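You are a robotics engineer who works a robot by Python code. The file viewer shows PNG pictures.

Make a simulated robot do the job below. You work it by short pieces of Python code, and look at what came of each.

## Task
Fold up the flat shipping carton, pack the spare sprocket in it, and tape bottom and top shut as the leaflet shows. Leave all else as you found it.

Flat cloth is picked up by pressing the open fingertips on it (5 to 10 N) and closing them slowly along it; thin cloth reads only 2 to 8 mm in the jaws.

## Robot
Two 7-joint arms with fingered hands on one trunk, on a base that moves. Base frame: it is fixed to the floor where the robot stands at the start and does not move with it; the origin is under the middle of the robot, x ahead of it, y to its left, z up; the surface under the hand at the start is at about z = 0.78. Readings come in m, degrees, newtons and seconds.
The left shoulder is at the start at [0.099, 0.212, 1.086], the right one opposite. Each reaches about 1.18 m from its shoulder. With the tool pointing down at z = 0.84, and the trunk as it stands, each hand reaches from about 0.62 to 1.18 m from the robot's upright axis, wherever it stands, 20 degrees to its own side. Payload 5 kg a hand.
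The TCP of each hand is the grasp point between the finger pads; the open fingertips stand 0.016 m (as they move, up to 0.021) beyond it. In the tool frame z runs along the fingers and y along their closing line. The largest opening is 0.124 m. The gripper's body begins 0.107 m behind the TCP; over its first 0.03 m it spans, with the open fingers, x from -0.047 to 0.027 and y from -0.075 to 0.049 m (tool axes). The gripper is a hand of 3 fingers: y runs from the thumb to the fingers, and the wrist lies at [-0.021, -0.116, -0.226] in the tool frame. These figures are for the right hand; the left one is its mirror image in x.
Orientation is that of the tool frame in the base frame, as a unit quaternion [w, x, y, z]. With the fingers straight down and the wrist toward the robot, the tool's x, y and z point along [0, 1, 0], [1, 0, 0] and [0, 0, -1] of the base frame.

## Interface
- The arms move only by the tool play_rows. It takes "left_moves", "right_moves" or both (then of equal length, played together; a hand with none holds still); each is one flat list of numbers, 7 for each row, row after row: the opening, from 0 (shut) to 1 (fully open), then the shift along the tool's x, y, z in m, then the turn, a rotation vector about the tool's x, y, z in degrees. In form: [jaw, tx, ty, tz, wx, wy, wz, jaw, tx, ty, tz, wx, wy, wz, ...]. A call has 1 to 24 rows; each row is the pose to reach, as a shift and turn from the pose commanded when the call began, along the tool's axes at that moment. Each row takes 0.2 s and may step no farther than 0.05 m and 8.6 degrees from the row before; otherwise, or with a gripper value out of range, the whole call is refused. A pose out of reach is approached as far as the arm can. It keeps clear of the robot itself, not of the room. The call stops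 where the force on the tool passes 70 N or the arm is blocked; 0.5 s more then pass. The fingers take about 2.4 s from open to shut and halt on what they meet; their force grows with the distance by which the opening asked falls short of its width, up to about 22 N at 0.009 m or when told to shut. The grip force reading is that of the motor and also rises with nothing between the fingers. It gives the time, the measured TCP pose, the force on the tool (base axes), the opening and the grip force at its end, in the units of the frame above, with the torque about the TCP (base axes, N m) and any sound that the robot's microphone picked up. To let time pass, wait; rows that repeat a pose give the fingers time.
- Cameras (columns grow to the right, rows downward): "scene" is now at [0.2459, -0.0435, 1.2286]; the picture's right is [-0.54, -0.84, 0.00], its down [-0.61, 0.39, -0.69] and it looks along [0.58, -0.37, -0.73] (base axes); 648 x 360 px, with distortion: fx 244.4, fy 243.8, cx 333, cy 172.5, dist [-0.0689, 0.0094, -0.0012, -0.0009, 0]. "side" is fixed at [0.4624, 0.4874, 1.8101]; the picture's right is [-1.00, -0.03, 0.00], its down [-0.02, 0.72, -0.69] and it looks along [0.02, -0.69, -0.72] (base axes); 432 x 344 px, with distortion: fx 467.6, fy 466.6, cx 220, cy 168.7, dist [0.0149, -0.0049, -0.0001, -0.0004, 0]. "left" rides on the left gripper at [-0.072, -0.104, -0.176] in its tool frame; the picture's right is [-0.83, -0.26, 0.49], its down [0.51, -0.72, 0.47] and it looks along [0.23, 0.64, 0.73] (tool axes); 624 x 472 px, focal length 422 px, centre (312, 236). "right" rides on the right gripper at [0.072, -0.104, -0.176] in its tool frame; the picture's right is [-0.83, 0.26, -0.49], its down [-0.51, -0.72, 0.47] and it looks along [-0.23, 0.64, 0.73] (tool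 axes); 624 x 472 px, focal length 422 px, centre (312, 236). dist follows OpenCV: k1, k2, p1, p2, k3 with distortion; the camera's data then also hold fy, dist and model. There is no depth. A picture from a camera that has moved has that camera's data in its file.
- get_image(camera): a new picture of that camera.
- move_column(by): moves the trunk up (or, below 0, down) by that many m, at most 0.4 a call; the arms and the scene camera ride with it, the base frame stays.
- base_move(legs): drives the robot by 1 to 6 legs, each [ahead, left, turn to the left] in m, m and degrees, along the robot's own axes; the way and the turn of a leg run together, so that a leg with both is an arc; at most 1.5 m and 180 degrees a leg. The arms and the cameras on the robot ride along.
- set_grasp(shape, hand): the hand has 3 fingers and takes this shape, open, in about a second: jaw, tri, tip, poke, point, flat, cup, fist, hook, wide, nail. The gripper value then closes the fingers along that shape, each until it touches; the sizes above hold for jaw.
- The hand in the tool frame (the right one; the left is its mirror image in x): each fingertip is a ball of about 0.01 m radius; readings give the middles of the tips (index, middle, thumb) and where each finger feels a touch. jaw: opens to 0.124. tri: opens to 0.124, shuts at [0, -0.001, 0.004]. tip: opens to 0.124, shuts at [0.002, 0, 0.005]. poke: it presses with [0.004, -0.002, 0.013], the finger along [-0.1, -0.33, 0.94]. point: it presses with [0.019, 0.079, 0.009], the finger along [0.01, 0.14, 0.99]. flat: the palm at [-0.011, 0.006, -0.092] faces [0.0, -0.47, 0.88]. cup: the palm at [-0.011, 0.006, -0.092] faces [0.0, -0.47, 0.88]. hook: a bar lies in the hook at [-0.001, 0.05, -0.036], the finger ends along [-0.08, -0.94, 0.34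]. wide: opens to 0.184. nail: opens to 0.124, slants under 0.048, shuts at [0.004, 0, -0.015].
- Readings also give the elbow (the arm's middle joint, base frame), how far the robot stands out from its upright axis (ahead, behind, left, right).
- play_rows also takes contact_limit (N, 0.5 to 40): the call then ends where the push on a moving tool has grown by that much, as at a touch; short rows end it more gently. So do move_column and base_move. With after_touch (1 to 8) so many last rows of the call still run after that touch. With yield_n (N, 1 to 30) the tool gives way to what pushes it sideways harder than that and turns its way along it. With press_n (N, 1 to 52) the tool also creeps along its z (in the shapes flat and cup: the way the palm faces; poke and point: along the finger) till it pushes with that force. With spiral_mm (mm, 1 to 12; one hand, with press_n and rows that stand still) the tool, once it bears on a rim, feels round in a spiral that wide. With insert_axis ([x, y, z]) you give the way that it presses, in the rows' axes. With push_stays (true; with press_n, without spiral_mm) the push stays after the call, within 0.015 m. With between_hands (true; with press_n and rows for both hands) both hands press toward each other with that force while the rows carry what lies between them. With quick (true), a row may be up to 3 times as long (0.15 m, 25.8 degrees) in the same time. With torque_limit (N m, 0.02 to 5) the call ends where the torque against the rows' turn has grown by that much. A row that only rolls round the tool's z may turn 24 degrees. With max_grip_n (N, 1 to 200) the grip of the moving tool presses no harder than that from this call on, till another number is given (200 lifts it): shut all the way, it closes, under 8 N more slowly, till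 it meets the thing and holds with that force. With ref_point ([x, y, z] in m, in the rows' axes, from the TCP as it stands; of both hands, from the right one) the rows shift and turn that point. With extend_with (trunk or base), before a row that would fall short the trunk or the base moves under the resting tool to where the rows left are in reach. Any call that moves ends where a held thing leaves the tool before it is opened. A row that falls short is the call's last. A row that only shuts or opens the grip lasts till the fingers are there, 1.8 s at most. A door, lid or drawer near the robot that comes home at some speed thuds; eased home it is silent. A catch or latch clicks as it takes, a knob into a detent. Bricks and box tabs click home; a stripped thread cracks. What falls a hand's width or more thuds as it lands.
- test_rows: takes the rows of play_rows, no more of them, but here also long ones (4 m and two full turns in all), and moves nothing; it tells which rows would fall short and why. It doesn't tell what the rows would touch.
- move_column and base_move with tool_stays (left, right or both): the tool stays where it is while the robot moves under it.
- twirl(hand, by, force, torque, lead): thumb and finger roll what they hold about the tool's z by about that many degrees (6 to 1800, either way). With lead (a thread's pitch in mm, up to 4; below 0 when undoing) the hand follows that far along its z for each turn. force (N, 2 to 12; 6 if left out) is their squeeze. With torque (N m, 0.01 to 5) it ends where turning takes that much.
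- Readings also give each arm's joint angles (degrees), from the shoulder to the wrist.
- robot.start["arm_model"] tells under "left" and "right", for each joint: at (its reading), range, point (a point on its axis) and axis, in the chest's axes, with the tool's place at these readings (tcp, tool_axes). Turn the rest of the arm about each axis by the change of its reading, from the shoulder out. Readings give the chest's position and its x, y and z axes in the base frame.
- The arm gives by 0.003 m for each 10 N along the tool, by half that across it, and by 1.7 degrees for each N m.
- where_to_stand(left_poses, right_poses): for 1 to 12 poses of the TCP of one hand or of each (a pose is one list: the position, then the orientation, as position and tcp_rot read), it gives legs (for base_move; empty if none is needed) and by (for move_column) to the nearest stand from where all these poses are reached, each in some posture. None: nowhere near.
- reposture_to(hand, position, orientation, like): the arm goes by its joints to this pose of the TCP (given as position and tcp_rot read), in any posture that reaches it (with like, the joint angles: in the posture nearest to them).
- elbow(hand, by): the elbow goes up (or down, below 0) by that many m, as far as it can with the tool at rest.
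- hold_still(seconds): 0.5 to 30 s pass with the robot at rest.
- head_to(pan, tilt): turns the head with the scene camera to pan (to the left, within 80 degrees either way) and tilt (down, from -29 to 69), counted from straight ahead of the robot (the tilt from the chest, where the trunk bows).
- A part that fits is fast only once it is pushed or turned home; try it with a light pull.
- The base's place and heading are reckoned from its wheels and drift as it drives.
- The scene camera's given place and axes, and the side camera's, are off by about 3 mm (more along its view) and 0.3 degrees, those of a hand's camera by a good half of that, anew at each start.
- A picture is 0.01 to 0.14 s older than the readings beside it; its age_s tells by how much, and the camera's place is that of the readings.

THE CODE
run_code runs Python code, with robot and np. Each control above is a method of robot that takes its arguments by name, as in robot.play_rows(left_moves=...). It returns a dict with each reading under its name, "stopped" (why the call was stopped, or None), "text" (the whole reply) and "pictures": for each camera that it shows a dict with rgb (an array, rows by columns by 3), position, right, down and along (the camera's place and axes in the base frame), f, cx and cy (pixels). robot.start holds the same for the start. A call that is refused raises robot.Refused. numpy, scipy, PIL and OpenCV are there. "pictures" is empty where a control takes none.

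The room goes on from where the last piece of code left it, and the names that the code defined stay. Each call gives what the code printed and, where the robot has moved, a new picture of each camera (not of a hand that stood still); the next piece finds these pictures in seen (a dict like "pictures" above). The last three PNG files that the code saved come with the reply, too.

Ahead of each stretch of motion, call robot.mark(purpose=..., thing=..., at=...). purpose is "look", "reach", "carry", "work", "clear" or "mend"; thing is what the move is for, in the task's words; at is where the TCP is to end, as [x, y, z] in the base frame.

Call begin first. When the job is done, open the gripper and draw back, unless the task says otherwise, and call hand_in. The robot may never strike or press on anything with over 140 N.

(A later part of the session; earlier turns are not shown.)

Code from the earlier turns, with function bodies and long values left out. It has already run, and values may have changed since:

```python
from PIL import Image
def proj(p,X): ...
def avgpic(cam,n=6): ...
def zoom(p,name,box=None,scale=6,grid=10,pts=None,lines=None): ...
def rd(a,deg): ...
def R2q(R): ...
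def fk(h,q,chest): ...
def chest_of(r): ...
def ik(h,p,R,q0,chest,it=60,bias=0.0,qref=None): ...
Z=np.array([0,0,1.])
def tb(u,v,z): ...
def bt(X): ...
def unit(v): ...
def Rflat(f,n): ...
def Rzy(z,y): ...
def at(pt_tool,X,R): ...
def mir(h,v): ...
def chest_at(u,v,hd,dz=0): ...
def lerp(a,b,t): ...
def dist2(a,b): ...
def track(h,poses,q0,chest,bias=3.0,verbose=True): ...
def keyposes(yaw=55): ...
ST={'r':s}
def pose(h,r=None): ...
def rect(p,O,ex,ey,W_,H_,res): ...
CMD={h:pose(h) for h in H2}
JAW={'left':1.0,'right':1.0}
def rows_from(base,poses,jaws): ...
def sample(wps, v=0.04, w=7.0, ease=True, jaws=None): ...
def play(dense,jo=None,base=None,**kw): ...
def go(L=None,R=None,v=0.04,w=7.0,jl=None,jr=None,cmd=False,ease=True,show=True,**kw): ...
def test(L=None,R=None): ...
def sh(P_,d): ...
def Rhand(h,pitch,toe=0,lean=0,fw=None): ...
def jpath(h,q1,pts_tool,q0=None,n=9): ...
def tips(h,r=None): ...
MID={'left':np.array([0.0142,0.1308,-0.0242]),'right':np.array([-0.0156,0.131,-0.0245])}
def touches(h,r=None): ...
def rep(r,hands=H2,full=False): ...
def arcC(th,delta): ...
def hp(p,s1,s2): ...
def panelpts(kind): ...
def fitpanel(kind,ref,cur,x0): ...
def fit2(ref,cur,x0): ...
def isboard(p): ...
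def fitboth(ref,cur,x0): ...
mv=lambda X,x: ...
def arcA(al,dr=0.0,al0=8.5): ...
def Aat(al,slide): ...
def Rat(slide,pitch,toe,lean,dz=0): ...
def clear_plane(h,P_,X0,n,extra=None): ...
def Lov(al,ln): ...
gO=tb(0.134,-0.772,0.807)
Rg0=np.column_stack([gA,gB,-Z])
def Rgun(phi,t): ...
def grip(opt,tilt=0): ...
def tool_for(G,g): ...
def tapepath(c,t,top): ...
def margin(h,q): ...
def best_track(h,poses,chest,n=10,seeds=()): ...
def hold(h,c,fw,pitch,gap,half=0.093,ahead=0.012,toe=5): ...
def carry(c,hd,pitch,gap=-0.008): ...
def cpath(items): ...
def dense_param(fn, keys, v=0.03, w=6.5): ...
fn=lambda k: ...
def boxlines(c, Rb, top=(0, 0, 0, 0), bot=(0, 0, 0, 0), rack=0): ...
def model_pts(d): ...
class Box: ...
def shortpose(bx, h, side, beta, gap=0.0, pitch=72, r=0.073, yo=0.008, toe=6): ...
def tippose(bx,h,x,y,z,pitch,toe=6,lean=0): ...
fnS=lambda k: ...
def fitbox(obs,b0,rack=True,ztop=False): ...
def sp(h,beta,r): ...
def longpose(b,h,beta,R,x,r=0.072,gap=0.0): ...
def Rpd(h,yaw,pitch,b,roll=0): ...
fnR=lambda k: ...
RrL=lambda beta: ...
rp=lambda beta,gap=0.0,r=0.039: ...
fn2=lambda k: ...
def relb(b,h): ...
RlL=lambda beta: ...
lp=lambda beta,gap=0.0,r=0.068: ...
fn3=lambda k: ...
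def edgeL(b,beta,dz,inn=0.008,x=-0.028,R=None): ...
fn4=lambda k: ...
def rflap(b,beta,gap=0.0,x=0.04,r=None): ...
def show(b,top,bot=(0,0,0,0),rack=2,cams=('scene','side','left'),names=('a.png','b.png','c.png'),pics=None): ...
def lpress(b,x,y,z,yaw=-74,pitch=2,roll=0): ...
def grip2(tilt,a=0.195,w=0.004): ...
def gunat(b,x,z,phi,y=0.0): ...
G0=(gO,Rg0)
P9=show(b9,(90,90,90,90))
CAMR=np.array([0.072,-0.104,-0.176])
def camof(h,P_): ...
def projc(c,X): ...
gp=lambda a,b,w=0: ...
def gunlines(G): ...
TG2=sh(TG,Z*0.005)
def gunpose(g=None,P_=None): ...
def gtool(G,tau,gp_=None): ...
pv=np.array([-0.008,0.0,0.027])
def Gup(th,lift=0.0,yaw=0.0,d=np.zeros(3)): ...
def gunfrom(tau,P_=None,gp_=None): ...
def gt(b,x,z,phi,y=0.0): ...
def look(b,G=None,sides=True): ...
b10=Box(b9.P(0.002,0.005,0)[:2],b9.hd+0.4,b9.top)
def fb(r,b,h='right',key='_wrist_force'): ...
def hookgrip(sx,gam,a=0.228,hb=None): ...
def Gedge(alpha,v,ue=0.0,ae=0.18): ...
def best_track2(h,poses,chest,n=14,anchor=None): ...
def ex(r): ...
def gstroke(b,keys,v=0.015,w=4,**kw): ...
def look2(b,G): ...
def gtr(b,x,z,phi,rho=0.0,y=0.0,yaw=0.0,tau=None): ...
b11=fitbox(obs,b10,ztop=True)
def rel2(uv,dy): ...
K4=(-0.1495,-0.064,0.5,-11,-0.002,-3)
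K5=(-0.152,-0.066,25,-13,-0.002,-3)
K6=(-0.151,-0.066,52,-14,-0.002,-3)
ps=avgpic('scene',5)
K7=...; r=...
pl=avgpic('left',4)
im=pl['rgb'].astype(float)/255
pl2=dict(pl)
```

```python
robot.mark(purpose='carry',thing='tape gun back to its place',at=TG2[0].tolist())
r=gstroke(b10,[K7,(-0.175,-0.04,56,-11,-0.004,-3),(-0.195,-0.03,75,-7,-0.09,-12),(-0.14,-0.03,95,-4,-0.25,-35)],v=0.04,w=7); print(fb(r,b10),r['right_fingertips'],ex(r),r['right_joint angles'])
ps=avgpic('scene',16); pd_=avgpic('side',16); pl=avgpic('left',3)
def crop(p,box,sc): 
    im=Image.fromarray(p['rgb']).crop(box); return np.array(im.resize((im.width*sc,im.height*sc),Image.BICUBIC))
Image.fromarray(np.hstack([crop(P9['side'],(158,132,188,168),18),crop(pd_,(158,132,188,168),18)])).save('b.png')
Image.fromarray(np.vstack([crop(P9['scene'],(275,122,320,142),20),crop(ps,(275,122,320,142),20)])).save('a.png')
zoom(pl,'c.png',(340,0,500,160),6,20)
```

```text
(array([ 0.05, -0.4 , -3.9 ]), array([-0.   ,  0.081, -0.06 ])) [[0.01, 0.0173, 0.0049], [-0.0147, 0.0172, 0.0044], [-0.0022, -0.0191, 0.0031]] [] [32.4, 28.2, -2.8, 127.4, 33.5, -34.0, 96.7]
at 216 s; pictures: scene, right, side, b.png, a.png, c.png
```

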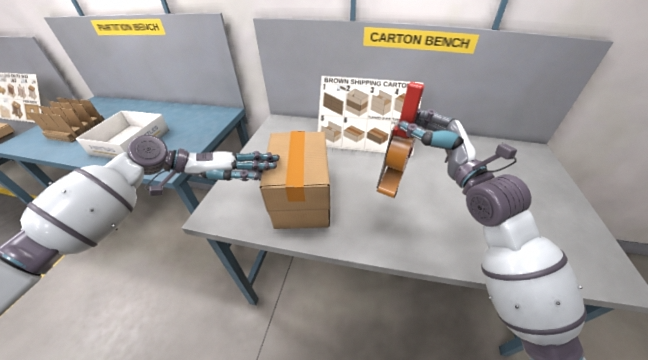

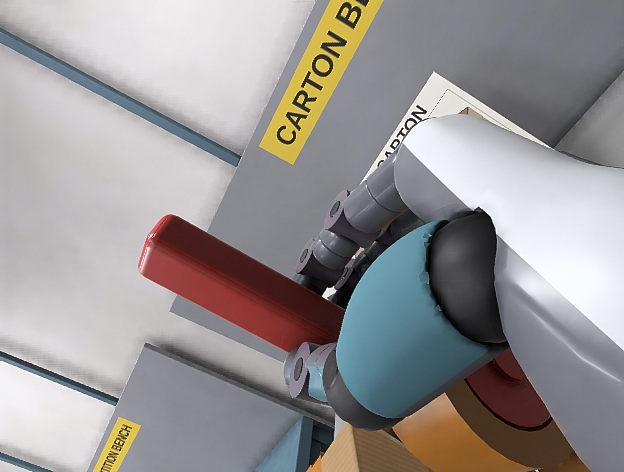

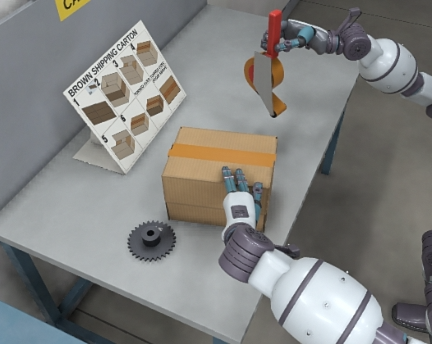

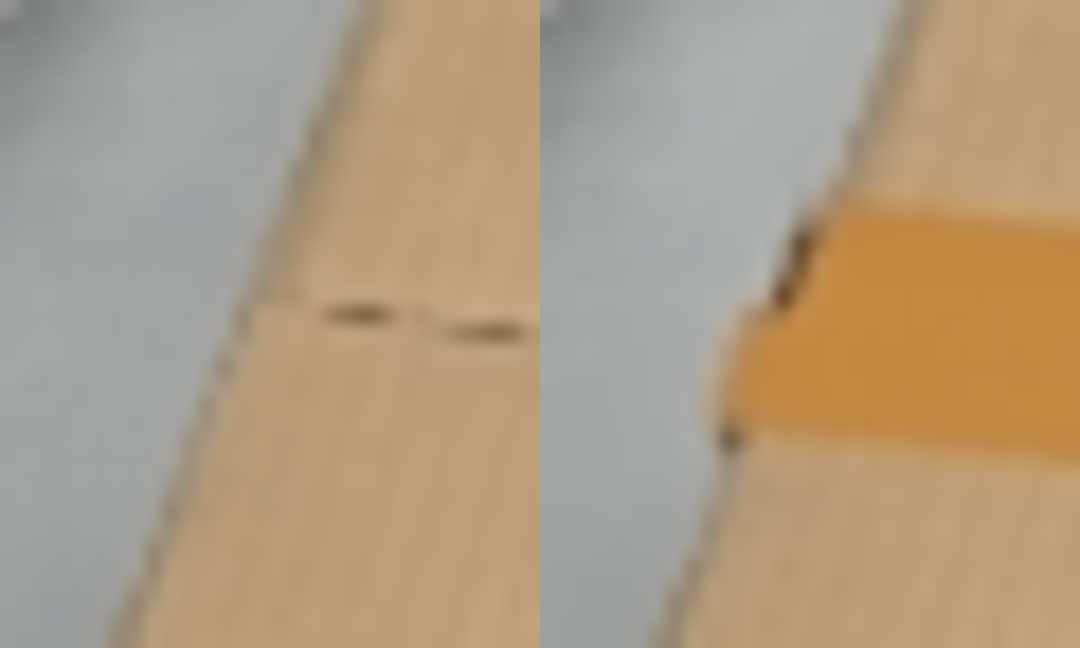

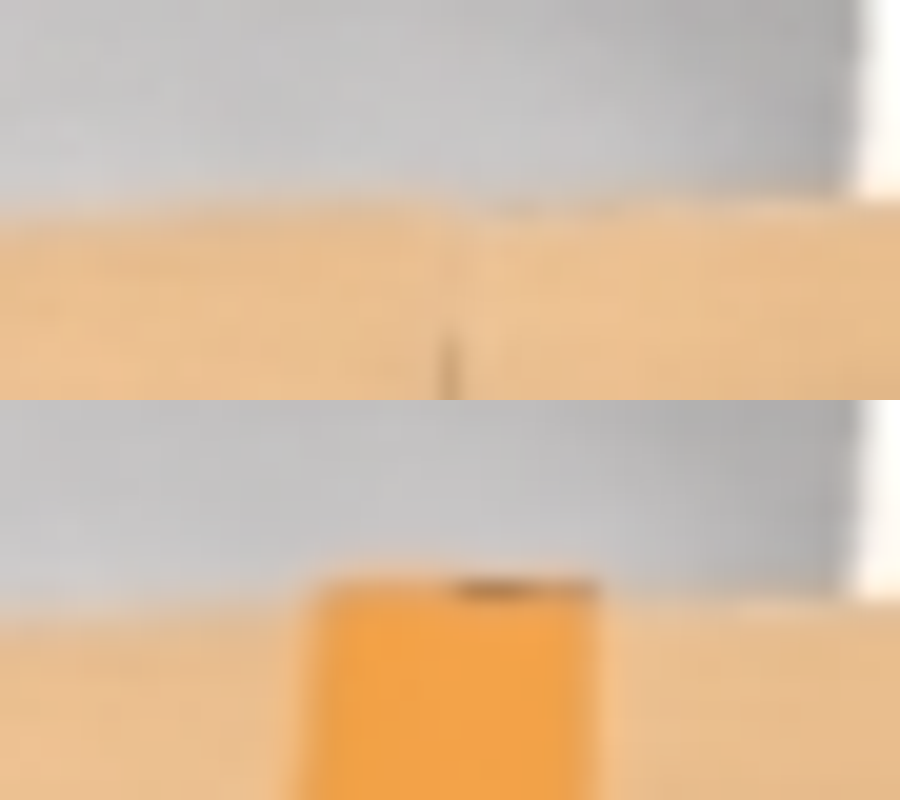

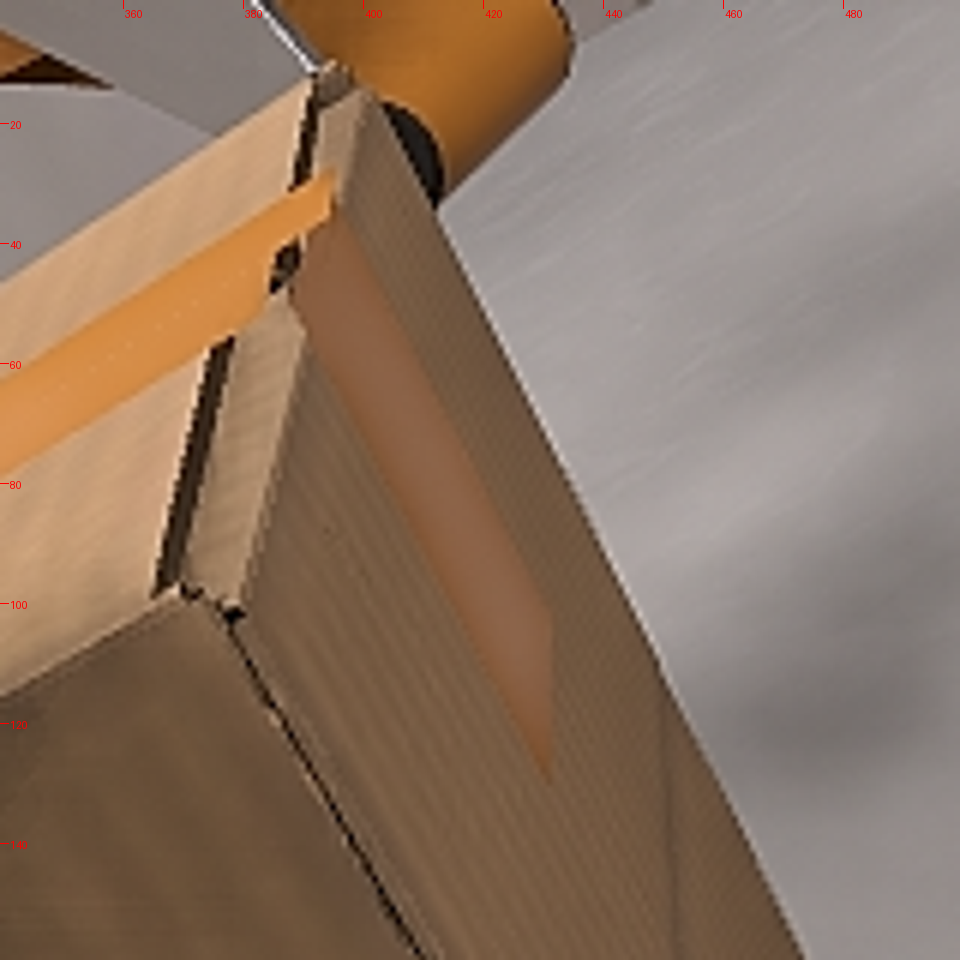

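```python
ch=chest_of(ST['r']); qL=np.array(ST['r']['left_joint angles']); qR=np.array(ST['r']['right_joint angles'])
GP=np.array([0.205,0.032,0.003]); PV=gO+Rg0@pv
Wd=[gtool(Gup(80,0.07,38,Rg0[:,0]*0.03-Rg0[:,1]*0.03),5),gtool(Gup(56,0.008,19),5),gtool(Gup(38,0.001,10),6),gtool(Gup(18,0,3),7),gtool(Gup(2,0,0),8)]
oR=track('right',Wd,qR,ch)
bc=b11.P(0,0,-0.052); fw=b11.x
cU=lambda u,z,v=-0.365: tb(u,v,z)
hd0=b11.hd; hd1=-21.4
def carry2(c,hd,pitch,gap=-0.008):
    f=rd(Z,hd)@np.array([1.,0,0]); return hold('left',c,f,pitch,gap),hold('right',c,f,pitch,gap)
seq=[(bc,hd0,92,0.03),(bc,hd0,92,-0.008),(bc+Z*0.065,-10,60,-0.008),(cU(0.19,0.975),-15,25,-0.008),(cU(0.19,0.913),-18,2,-0.008),(cU(0.19,0.913),-18,108,0.01),(cU(0.18,0.94),-20,75,-0.008),(cU(0.165,0.832),-21.4,18,-0.008)]
P2=[carry2(*k) for k in seq]
print('left'); o=track('left',[p[0] for p in P2],qL,ch)
print('right'); o=track('right',[sh(Wd[-1],Z*0.1)]+[p[1] for p in P2],oR[-1][0],ch)
```

```text
r [ 27.   6.   7. 131.  -7. -48.  98.] err 0.000 elbow [-0.41 -0.84  0.79] wrist [-0.07 -0.8   1.06]
r [ 36.   2.  -0. 122. -33. -74.  99.] err 0.000 elbow [-0.35 -0.79  0.8 ] wrist [-0.   -0.72  1.07]
r [ 47.  -1.  -1. 108. -40. -88.  95.] err 0.000 elbow [-0.26 -0.75  0.83] wrist [ 0.1  -0.69  1.08]
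r [ 57.  -3.   4.  88. -45. -97.  91.] err 0.000 elbow [-0.19 -0.73  0.88] wrist [ 0.21 -0.69  1.07]
r [  65.   -3.    9.   71.  -47. -101.   88.] err 0.000 elbow [-0.14 -0.72  0.92] wrist [ 0.28 -0.7   1.03]
left
l [ 89.  48. -58.  90.  96. -83. 132.] err 0.000 elbow [-0.29  0.01  1.13] wrist [ 0.12 -0.15  1.2 ]
l [ 91.  46. -61.  90.  96. -81. 135.] err 0.000 elbow [-0.27 -0.    1.13] wrist [ 0.13 -0.18  1.2 ]
l [ 85.  58. -58. 114.  75. -60. 135.] err 0.000 elbow [-0.35  0.05  1.14] wrist [-0.   -0.21  1.22]
l [ 56.  60. -45. 123.  36. -30. 132.] err 0.000 elbow [-0.45  0.05  1.05] wrist [-0.1  -0.21  1.08]
l [ 35.  48. -33. 110.  18.  -1. 118.] err 0.000 elbow [-0.51 -0.03  0.94] wrist [-0.11 -0.2   0.9 ]
l [ 99.  35. -68.  65. 107. -99. 119.] err 0.000 elbow [-0.19 -0.07  1.16] wrist [ 0.25 -0.16  1.19]
l [ 94.  53. -67.  99.  95. -69. 119.] err 0.000 elbow [-0.3   0.03  1.16] wrist [ 0.08 -0.19  1.21]
l [ 44.  57. -48. 109.  36.  -5. 115.] err 0.000 elbow [-0.49  0.02  1.  ] wrist [-0.11 -0.18  0.9 ]
right
r [  70.   -7.   13.   76.  -55. -105.   79.] err 0.000 elbow [-0.12 -0.69  0.95] wrist [ 0.28 -0.7   1.13]
r [  76.   11.  -27.   82.   63. -109.  128.] err 0.132 elbow [-0.07 -0.8   0.99] wrist [ 0.24 -0.57  1.2 ]
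r [  79.   13.  -36.   82.   68. -102.  133.] err 0.000 elbow [-0.06 -0.81  1.01] wrist [ 0.23 -0.53  1.2 ]
r [ 74.  24. -42. 111.  52. -83. 138.] err 0.000 elbow [-0.09 -0.91  0.99] wrist [ 0.07 -0.57  1.22]
r [ 48.  22. -38. 123.  10. -60. 128.] err 0.000 elbow [-0.24 -0.91  0.86] wrist [-0.06 -0.57  1.08]
r [ 29.  12. -31. 112. -18. -23. 120.] err 0.000 elbow [-0.39 -0.86  0.79] wrist [-0.09 -0.56  0.9 ]
r [  82.   14.  -36.   74.   77. -105.  146.] err 0.000 elbow [-0.05 -0.82  1.03] wrist [ 0.27 -0.56  1.19]
r [ 77.  24. -46. 106.  58. -87. 153.] err 0.000 elbow [-0.08 -0.9   1.01] wrist [ 0.09 -0.55  1.21]
r [ 29.  13. -36. 114. -17. -39. 129.] err 0.000 elbow [-0.4  -0.87  0.79] wrist [-0.11 -0.55  0.9 ]
at 216 s; pictures: none, as the robot has not moved
```

```python
Lpre=carry2(bc,hd0,92,0.03)[0]; L0=CMD['left']
def Lw(t,x,y,z): return at(MID['left'],b11.P(x,y,z),lerp(L0,Lpre,t)[1])
Wl=[Lw(0.1,-0.022,0.068,0.045),Lw(0.45,-0.015,0.115,0.04),Lw(0.72,-0.008,0.135,0.0),Lw(0.9,-0.002,0.135,-0.04),Lpre]
robot.mark(purpose='carry',thing='tape gun back to its place',at=Wd[-1][0].tolist())
r=go(L=Wl,R=Wd,cmd=True,v=0.035,w=6.5); print(ex(r),r['right_touch'])
pr=avgpic('right',2); zoom(pr,'c.png',(100,160,624,472),2.0,20,lines=gunlines(G0))
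pd_=avgpic('side',3); u=proj(pd_,gp(0.12,0.03)); zoom(pd_,'b.png',(u[0]-60,u[1]-50,u[0]+60,u[1]+40),8,10,lines=gunlines(G0))
```

```text
l t=223.8 p [0.4881, -0.3093, 1.0088] F [0.1, 0.5, 0.3] M [0.0, 0.0, -0.02] w 0.1188 g 0.0 q [ 84  46 -49  90  92 -88 132]
r t=223.8 p [0.4442, -0.8465, 0.8151] F [0.8, 1.0, 0.7] M [0.04, 0.12, -0.07] w 0.018 g 22.1 q [  65    9   -9   71  -28 -109   98]
   touch [array([ 0.4482, -0.8593,  0.8131]), array([ 0.427 , -0.8495,  0.8087]), array([ 0.4459, -0.8339,  0.8114])]
[] [[0.0085, 0.0099, 0.0035], [-0.0152, 0.0099, 0.004], [-0.0043, -0.0122, 0.0029]]
at 224 s; pictures: scene, right, left, side, c.png, b.png
```

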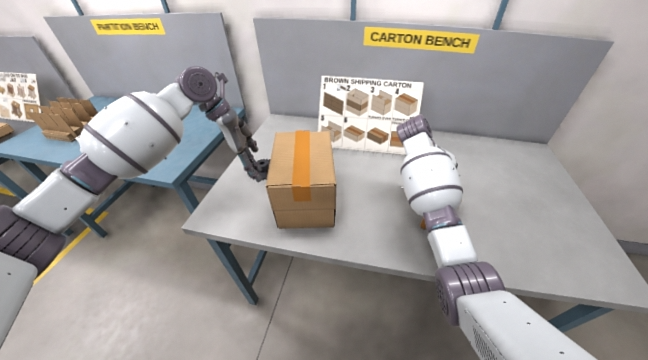

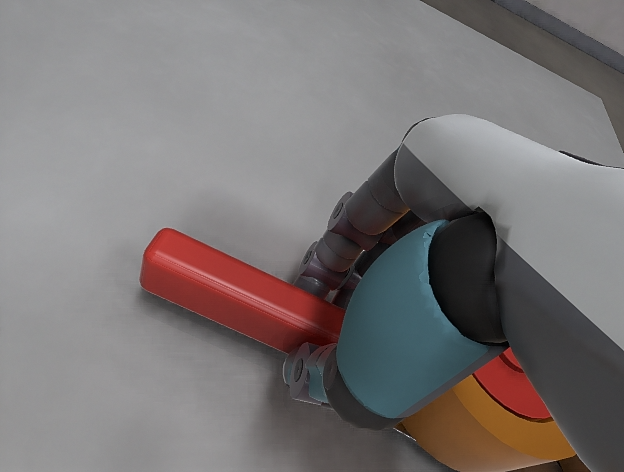

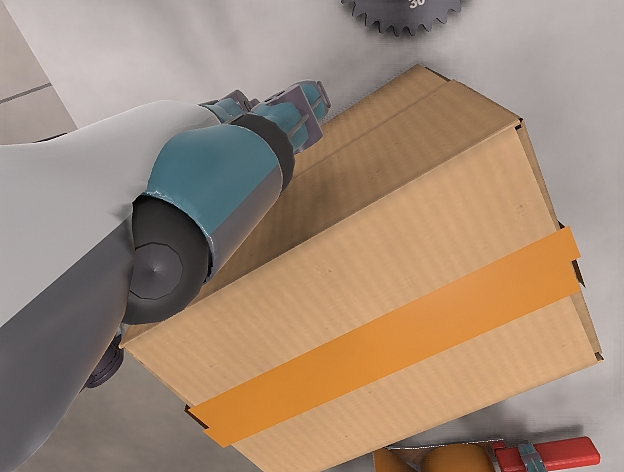

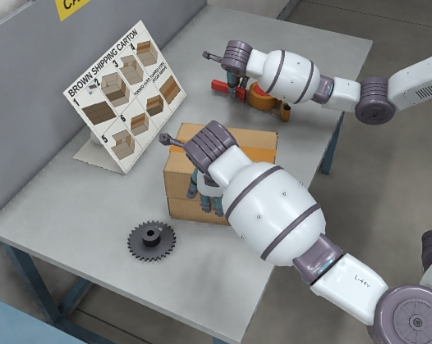

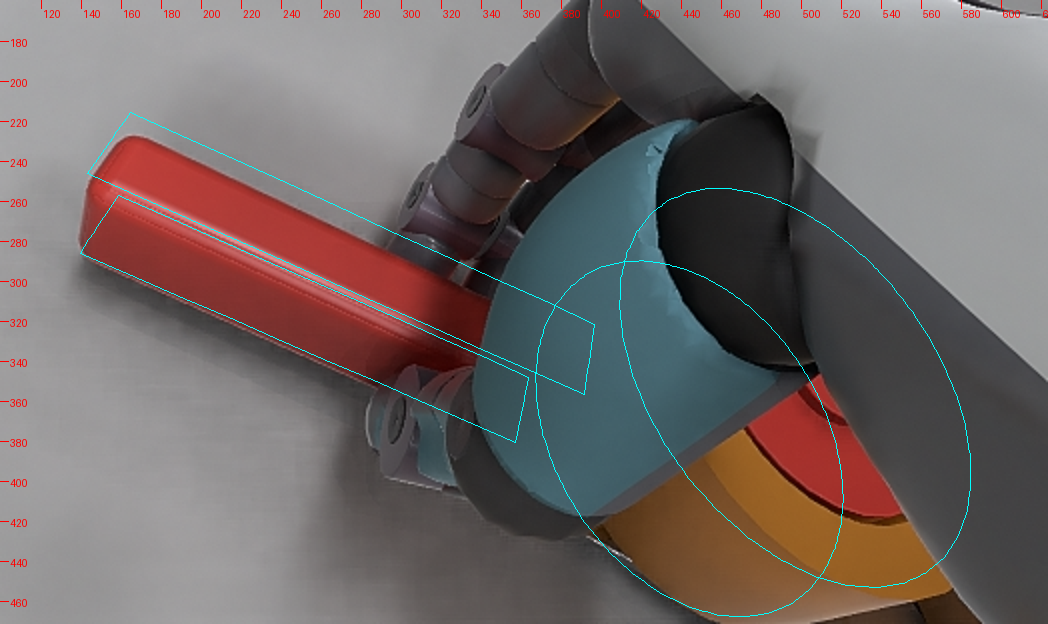

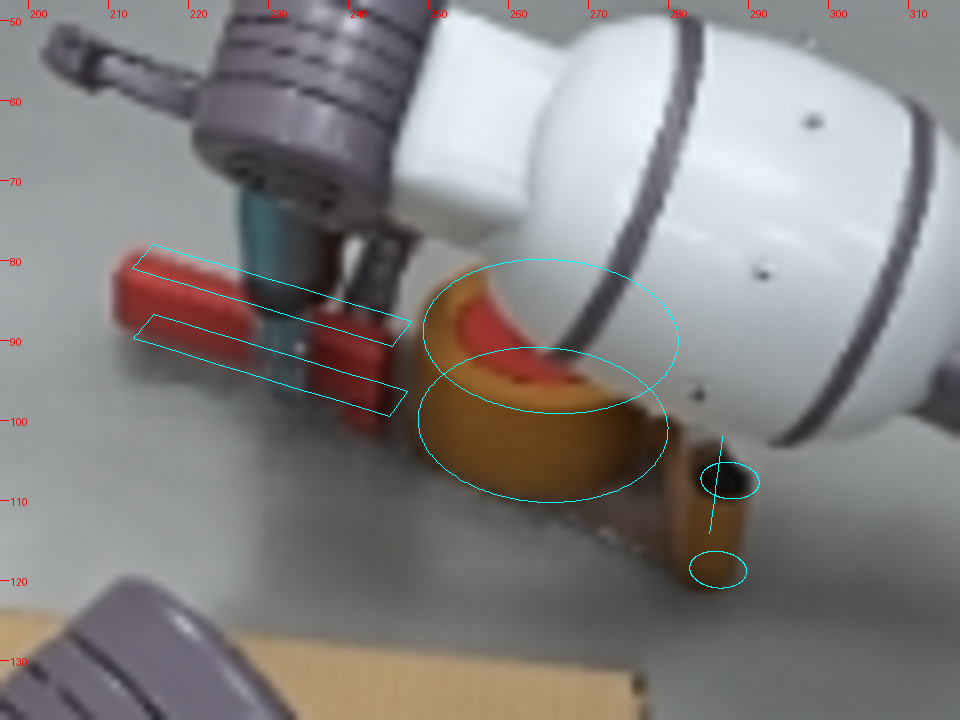

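```python
pl=avgpic('left',3); ps=avgpic('scene',4); pd_=avgpic('side',3)
robot.mark(purpose='clear',thing='tape gun',at=(Wd[-1][0]+Z*0.12).tolist())
P0=CMD['right']; up=sh(P0,Z*0.13-Rg0[:,0]*0.02-Rg0[:,1]*0.04)
r=play({'right':[P0,sh(P0,Z*0.02),sh(P0,Z*0.06),lerp(sh(P0,Z*0.06),up,0.6),up]},{'right':[0.5,0.55,0.6,0.65,0.7]},base={'right':P0}); rep(r,('right',))
obs=[(pl,(522,121),(0.133,0.093,0)),(pl,(603,357),(0.133,-0.093,0)),(pl,(122,346),(-0.133,0.093,0)),(pl,(453,80),(0.133,0.093,-0.101)),(pd_,(181.5,123),(0.133,-0.093,0)),(pd_,(277.5,132.5),(-0.133,-0.093,0)),(pd_,(163,171),(0.133,0.093,0))]
b12=fitbox(obs,b11,ztop=True)
zoom(pl,'c.png',None,1.7,40,lines=boxlines(b12.P(0,0,-0.0505),np.column_stack([b12.x,b12.y,Z]),top=(90,90,90,90),rack=2.7))
```

```text
r t=227.4 p [0.4423, -0.8015, 0.9462] F [0.8, 0.3, 0.3] M [0.01, -0.03, 0.0] w 0.0838 g 0.1 q [  70   -3    2   80  -48 -115   82]
[ 0.4796 -0.3794 -7.2905  1.756   0.9666] [ 0.1968 -0.369 ] res [-0.8 -1.   1.1 -1.4  0.1  0.5  1.5  0.6 -0.1 -0.8  2.2  0.9  0.8 -0.1]
at 227 s; pictures: scene, right, side, c.png
```

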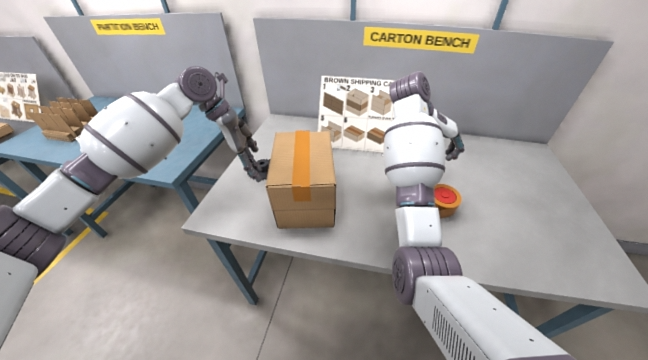

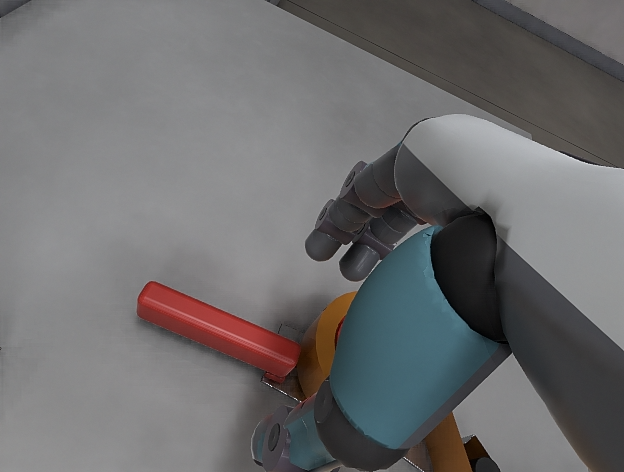

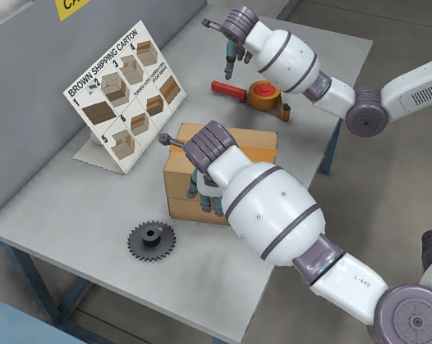

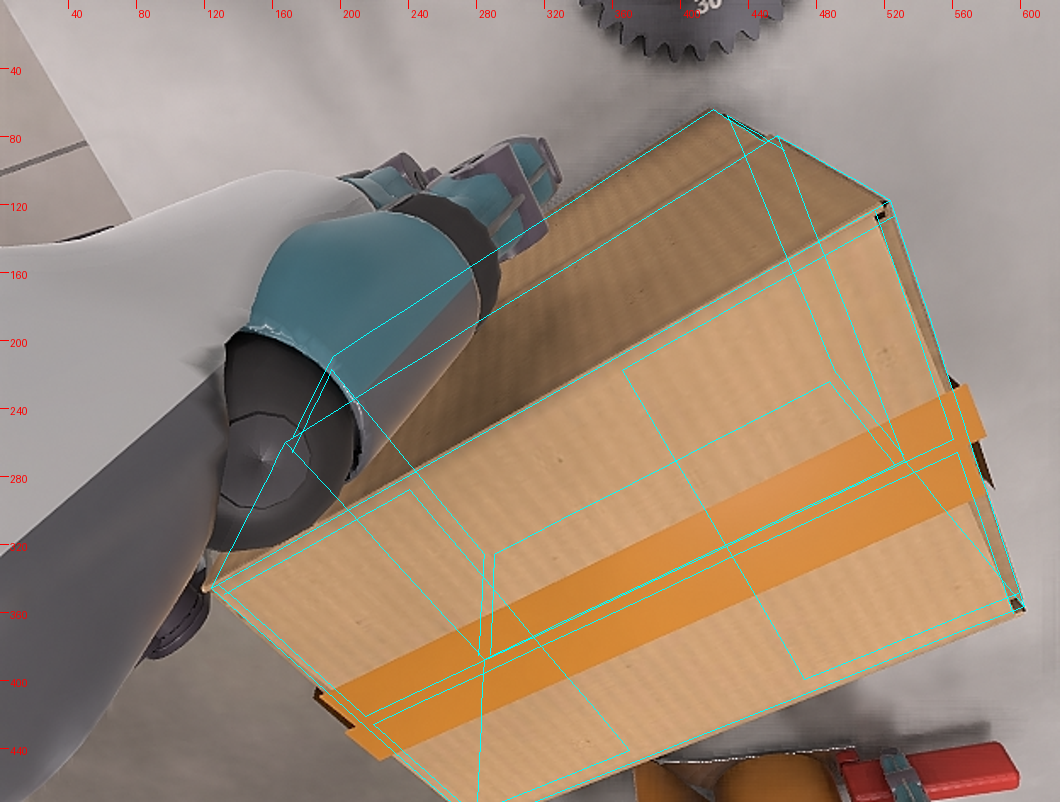

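```python
b12=Box(b12.c[:2],b12.hd,0.969); bc=b12.P(0,0,-0.050); hd0=b12.hd
Rpre=carry2(bc,hd0,90,0.03)[1]; ch=chest_of(ST['r'])
R0=CMD['right']; Rm=lerp(R0,Rpre,0.5); Rm=(Rm[0]+Z*0.05,Rm[1])
test(R=[Rm,Rpre]); o=track('right',[lerp(R0,Rm,0.5),Rm,lerp(Rm,Rpre,0.5),Rpre],np.array(ST['r']['right_joint angles']),ch)
q1,ep,er,_=ik('right',*Rpre,[79,13,-36,82,68,-102,133],ch,bias=3); print(np.round(q1),ep,er)
jpath('right',q1,[MID['right'],np.array([0.0517,0.0689,-0.0586]),CAMR])
print(np.round(bt(b12.P(0.133,-0.093,0)),3),np.round(bt(b12.P(-0.133,-0.093,0)),3))
```

```text
right hand would fall short: row 1, 2 (row 1: joint 2, 6 at its end (1 is at the shoulder); short by 0.07 m and 12.0 degrees; another posture of the arm reaches the last pose; with extend_with the robot looks for a place from which the rows are in reach)
right fingertips at the last pose, as now bent (base frame): [[0.48, -0.454, 0.957], [0.455, -0.452, 0.957], [0.475, -0.413, 1.056]]
r [  76.  -21.   22.   85.  -58. -113.   68.] err 0.004 elbow [-0.13 -0.57  1.  ] wrist [ 0.25 -0.64  1.23]
r [  77.  -21.   21.   84.  -40. -113.   71.] err 0.108 elbow [-0.13 -0.57  1.  ] wrist [ 0.25 -0.63  1.24]
r [  70.  -21.   16.   86.  -15. -113.   83.] err 0.142 elbow [-0.16 -0.58  0.97] wrist [ 0.22 -0.6   1.19]
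r [  75.   11.  -25.   85.   61. -109.  128.] err 0.000 elbow [-0.08 -0.81  0.98] wrist [ 0.23 -0.59  1.2 ]
[ 81.  21. -40.  85.  74. -98. 132.] 1.306755228264576e-05 0.0014004296469253602
0.00 [array([ 0.29, -0.9 ,  0.97]), array([ 0.35, -0.85,  1.01]), array([ 0.36, -0.67,  1.13])] wrist [ 0.26 -0.66  1.16] elb [-0.12 -0.71  0.94]
0.12 [array([ 0.33, -0.86,  0.96]), array([ 0.39, -0.8 ,  1.02]), array([ 0.37, -0.65,  1.16])] wrist [ 0.26 -0.64  1.19] elb [-0.11 -0.73  0.95]
0.25 [array([ 0.37, -0.8 ,  0.96]), array([ 0.41, -0.75,  1.03]), array([ 0.36, -0.62,  1.19])] wrist [ 0.26 -0.63  1.2 ] elb [-0.09 -0.75  0.96]
0.38 [array([ 0.38, -0.74,  0.95]), array([ 0.42, -0.7 ,  1.03]), array([ 0.36, -0.6 ,  1.2 ])] wrist [ 0.25 -0.62  1.21] elb [-0.09 -0.77  0.97]
0.50 [array([ 0.38, -0.68,  0.94]), array([ 0.42, -0.64,  1.03]), array([ 0.35, -0.58,  1.21])] wrist [ 0.25 -0.61  1.22] elb [-0.08 -0.79  0.98]
0.62 [array([ 0.36, -0.62,  0.93]), array([ 0.4 , -0.59,  1.02]), array([ 0.34, -0.56,  1.21])] wrist [ 0.24 -0.6   1.22] elb [-0.07 -0.81  0.99]
0.75 [array([ 0.33, -0.57,  0.92]), array([ 0.37, -0.55,  1.  ]), array([ 0.33, -0.54,  1.21])] wrist [ 0.24 -0.59  1.22] elb [-0.06 -0.83  1.  ]
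0.88 [array([ 0.28, -0.53,  0.9 ]), array([ 0.33, -0.52,  0.99]), array([ 0.32, -0.53,  1.19])] wrist [ 0.23 -0.59  1.21] elb [-0.06 -0.85  1.01]
1.00 [array([ 0.21, -0.5 ,  0.9 ]), array([ 0.28, -0.49,  0.97]), array([ 0.31, -0.52,  1.17])] wrist [ 0.23 -0.59  1.2 ] elb [-0.06 -0.87  1.02]
[ 0.349 -0.427  0.969] [ 0.091 -0.492  0.969]
at 227 s; pictures: scene, side
```

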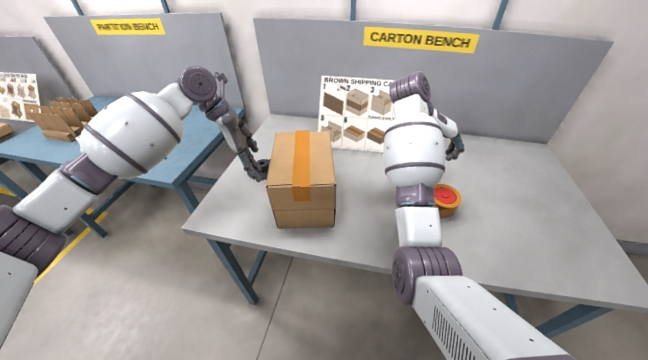

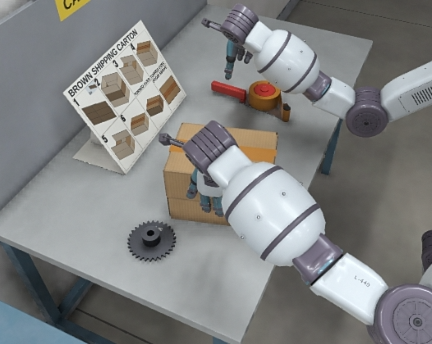

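```python
Rpre=carry2(bc,hd0,90,0.04)[1]
robot.mark(purpose='reach',thing='carton, to turn it upright',at=carry2(bc,hd0,90,-0.008)[1][0].tolist())
r=robot.set_grasp(shape='flat',hand='right'); rep(r,('right',)); JAW['right']=1.0
r=robot.reposture_to(hand='right',position=Rpre[0].tolist(),orientation=list(map(float,R2q(Rpre[1]))),like=[float(x) for x in q1]); rep(r); CMD['right']=Rpre
print(dist2(pose('right'),Rpre),relb(b12,'right'),relb(b12,'left'),ex(r))
pr=avgpic('right',3)
zoom(pr,'c.png',None,1.7,40,lines=boxlines(b12.P(0,0,-0.0505),np.column_stack([b12.x,b12.y,Z]),top=(90,90,90,90),rack=2))
```

```text
r t=228.3 p [0.4423, -0.8014, 0.9465] F [0.0, 0.0, 0.1] M [0.02, 0.0, -0.01] w 0.0003 g 0.1 q [  70   -3    2   80  -48 -115   82]
l t=233.1 p [0.488, -0.3094, 1.0088] F [0.5, -0.1, -0.6] M [0.01, 0.0, 0.01] w 0.1188 g 0.1 q [ 84  46 -49  90  92 -88 132]
r t=233.1 p [0.4723, -0.4453, 1.0103] F [0.6, -1.0, -0.7] M [0.02, -0.01, 0.01] w 0.0003 g 0.1 q [ 85  26 -49  85  82 -92 133]
(np.float64(0.0015783607946584348), np.float64(0.16295716633730153)) ('tips', [[0.0174, -0.1412, -0.0566], [-0.0142, -0.1397, -0.0703]], 'touch', []) ('tips', [[0.0116, 0.1452, -0.0588], [-0.0201, 0.1429, -0.0705]], 'touch', []) []
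at 233 s; pictures: scene, right, side, c.png
```

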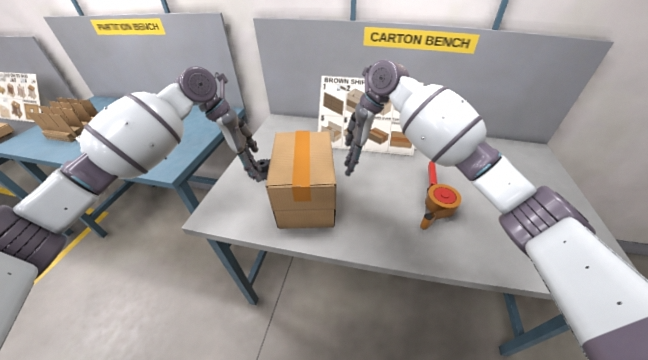

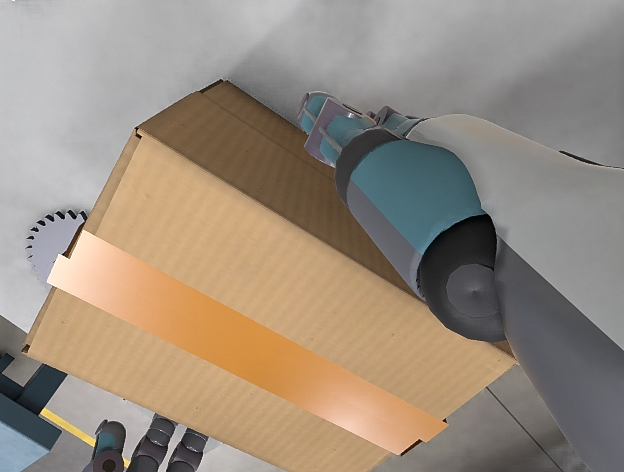

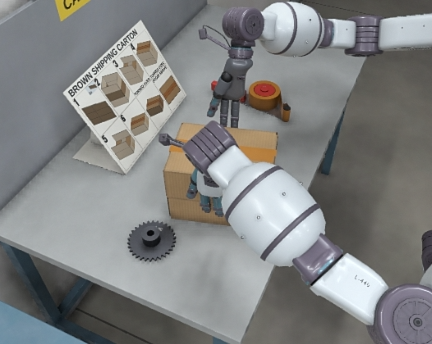

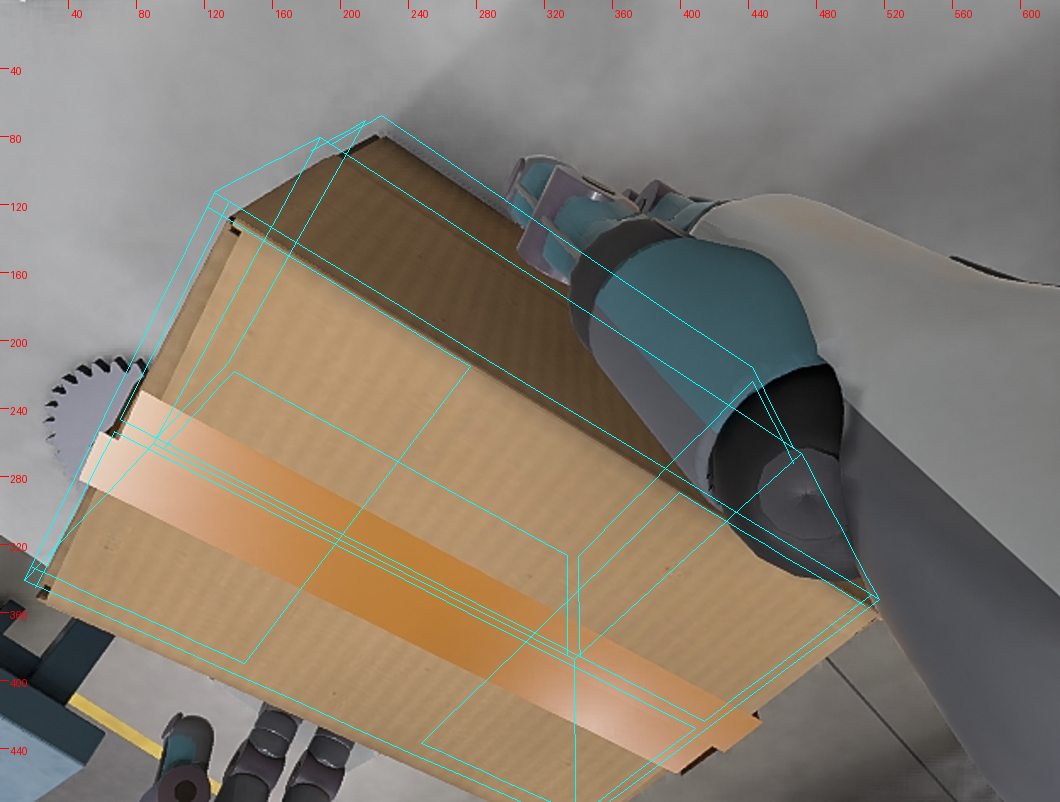

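```python
bc=b12.P(-0.002,0.003,-0.050)
A=carry2(bc,hd0,90,0.004); B=carry2(bc,hd0,90,-0.008)
r=go(L=[A[0],B[0]],R=[A[1],B[1]],cmd=True,v=0.014); print(fb(r,b12,'left'),fb(r,b12,'right'),relb(b12,'left'),relb(b12,'right'))
```

```text
l t=234.6 p [0.4809, -0.355, 1.0091] F [1.3, 6.4, 0.6] M [0.69, -0.13, 0.02] w 0.0 g 0.0 q [ 85  42 -51  92  89 -87 135]
   touch [array([ 0.5055, -0.2862,  0.9117]), array([ 0.4741, -0.2819,  0.8978]), array([ 0.5413, -0.2916,  0.9684])]
r t=234.6 p [0.4745, -0.3985, 1.0099] F [-0.2, -5.8, -0.1] M [-0.55, 0.13, -0.07] w 0.0003 g 0.0 q [ 86  22 -50  84  79 -91 137]
   touch [array([ 0.4806, -0.4712,  0.9136]), array([ 0.4475, -0.4673,  0.8996]), array([ 0.5151, -0.4761,  0.9707])]
(array([0.48, 6.51, 0.6 ]), array([ 0.701, -0.041,  0.02 ])) (array([ 0.54, -5.78, -0.1 ]), array([-0.562,  0.059, -0.07 ])) ('tips', [[0.0135, 0.1031, -0.0572], [-0.0175, 0.1035, -0.0717]], 'touch', [[0.0139, 0.0957, -0.0573], [-0.0178, 0.096, -0.0712], [0.0501, 0.0949, -0.0006]]) ('tips', [[0.012, -0.1003, -0.0561], [-0.0183, -0.0987, -0.0695]], 'touch', [[0.0127, -0.0909, -0.0554], [-0.0207, -0.0912, -0.0694], [0.0475, -0.0914, 0.0017]])
at 235 s; pictures: scene, right, left, side
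```

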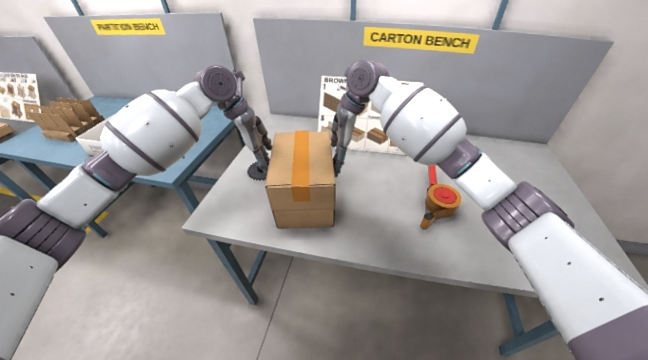

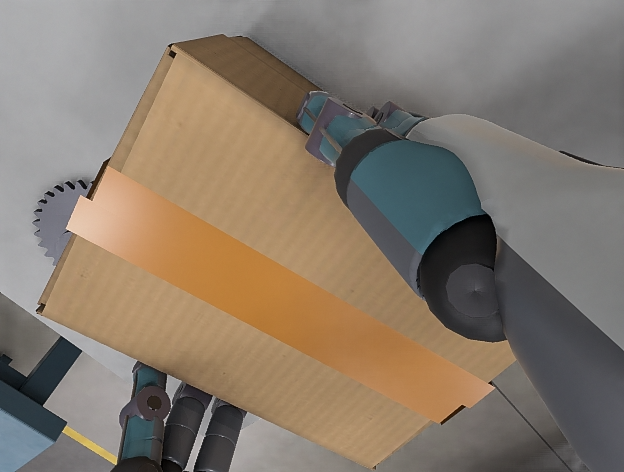

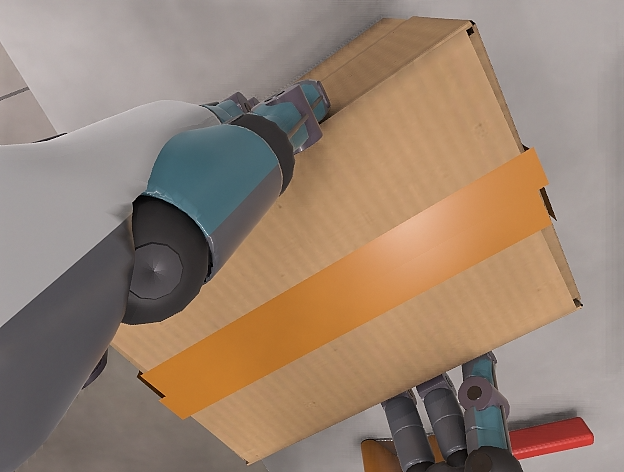

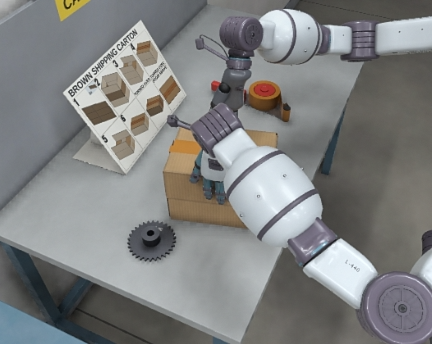

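```python
def cpath(keys,v=0.035,w=6.5,**kw):
    def fn(k):
        L,R=carry2(tb(k[0],k[1],k[2]),k[3],k[4],k[5]); return {'left':L,'right':R}
    return play(dense_param(fn,keys,v,w),base=dict(CMD),**kw)
u0,v0,z0=bt(bc); print(u0,v0,z0)
K_=[(u0,v0,z0,hd0,90,-0.008),(u0,v0,z0+0.025,hd0-0.5,86,-0.009),(u0,v0,0.978,-10,70,-0.009),(u0,v0,0.993,-13,46,-0.009),(u0,v0,0.973,-16,20,-0.009),(u0,v0,0.935,-18,3,-0.009),(u0,v0,0.920,-18,0,-0.009)]
robot.mark(purpose='carry',thing='carton, to turn it upright',at=carry2(tb(u0,v0,0.913),-18,0)[1][0].tolist())
r=cpath(K_); rep(r); print(ex(r))
ps=avgpic('scene',4); pd_=avgpic('side',4)
def boxat(c,hd,alpha):
    f=rd(Z,hd)@np.array([1.,0,0]); lf=np.cross(Z,f); return np.array(c),rd(lf,-alpha)@np.column_stack([f,lf,Z])
c_,Rb_=boxat(tb(u0,v0,0.920),-18,90); Ls=boxlines(c_,Rb_,top=None,rack=2)
u=proj(ps,c_); zoom(ps,'a.png',(u[0]-80,u[1]-90,u[0]+80,u[1]+70),6,10,lines=Ls)
u=proj(pd_,c_); zoom(pd_,'b.png',(u[0]-85,u[1]-80,u[0]+85,u[1]+75),5.5,10,lines=Ls)
```

```text
0.19417392173799028 -0.3665987790899898 0.9189999999999999
l t=238.4 p [0.4001, -0.3276, 0.9201] F [3.3, 10.2, -0.7] M [-0.04, 0.04, 1.14] w 0.0 g 0.0 q [ 33  45 -30 110  13  -1 119]
   touch [array([ 0.5122, -0.2904,  0.9376]), array([ 0.5249, -0.2942,  0.9053]), None]
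r t=238.4 p [0.3867, -0.3706, 0.9217] F [-2.8, -9.5, -0.9] M [0.06, 0.07, -1.1] w 0.1192 g 0.0 q [ 36  20 -41 112 -38 -29 147]
   touch [array([ 0.4538, -0.4661,  0.9384]), array([ 0.4671, -0.4715,  0.9057]), None]
[]
at 238 s; pictures: scene, right, left, side, a.png, b.png
```

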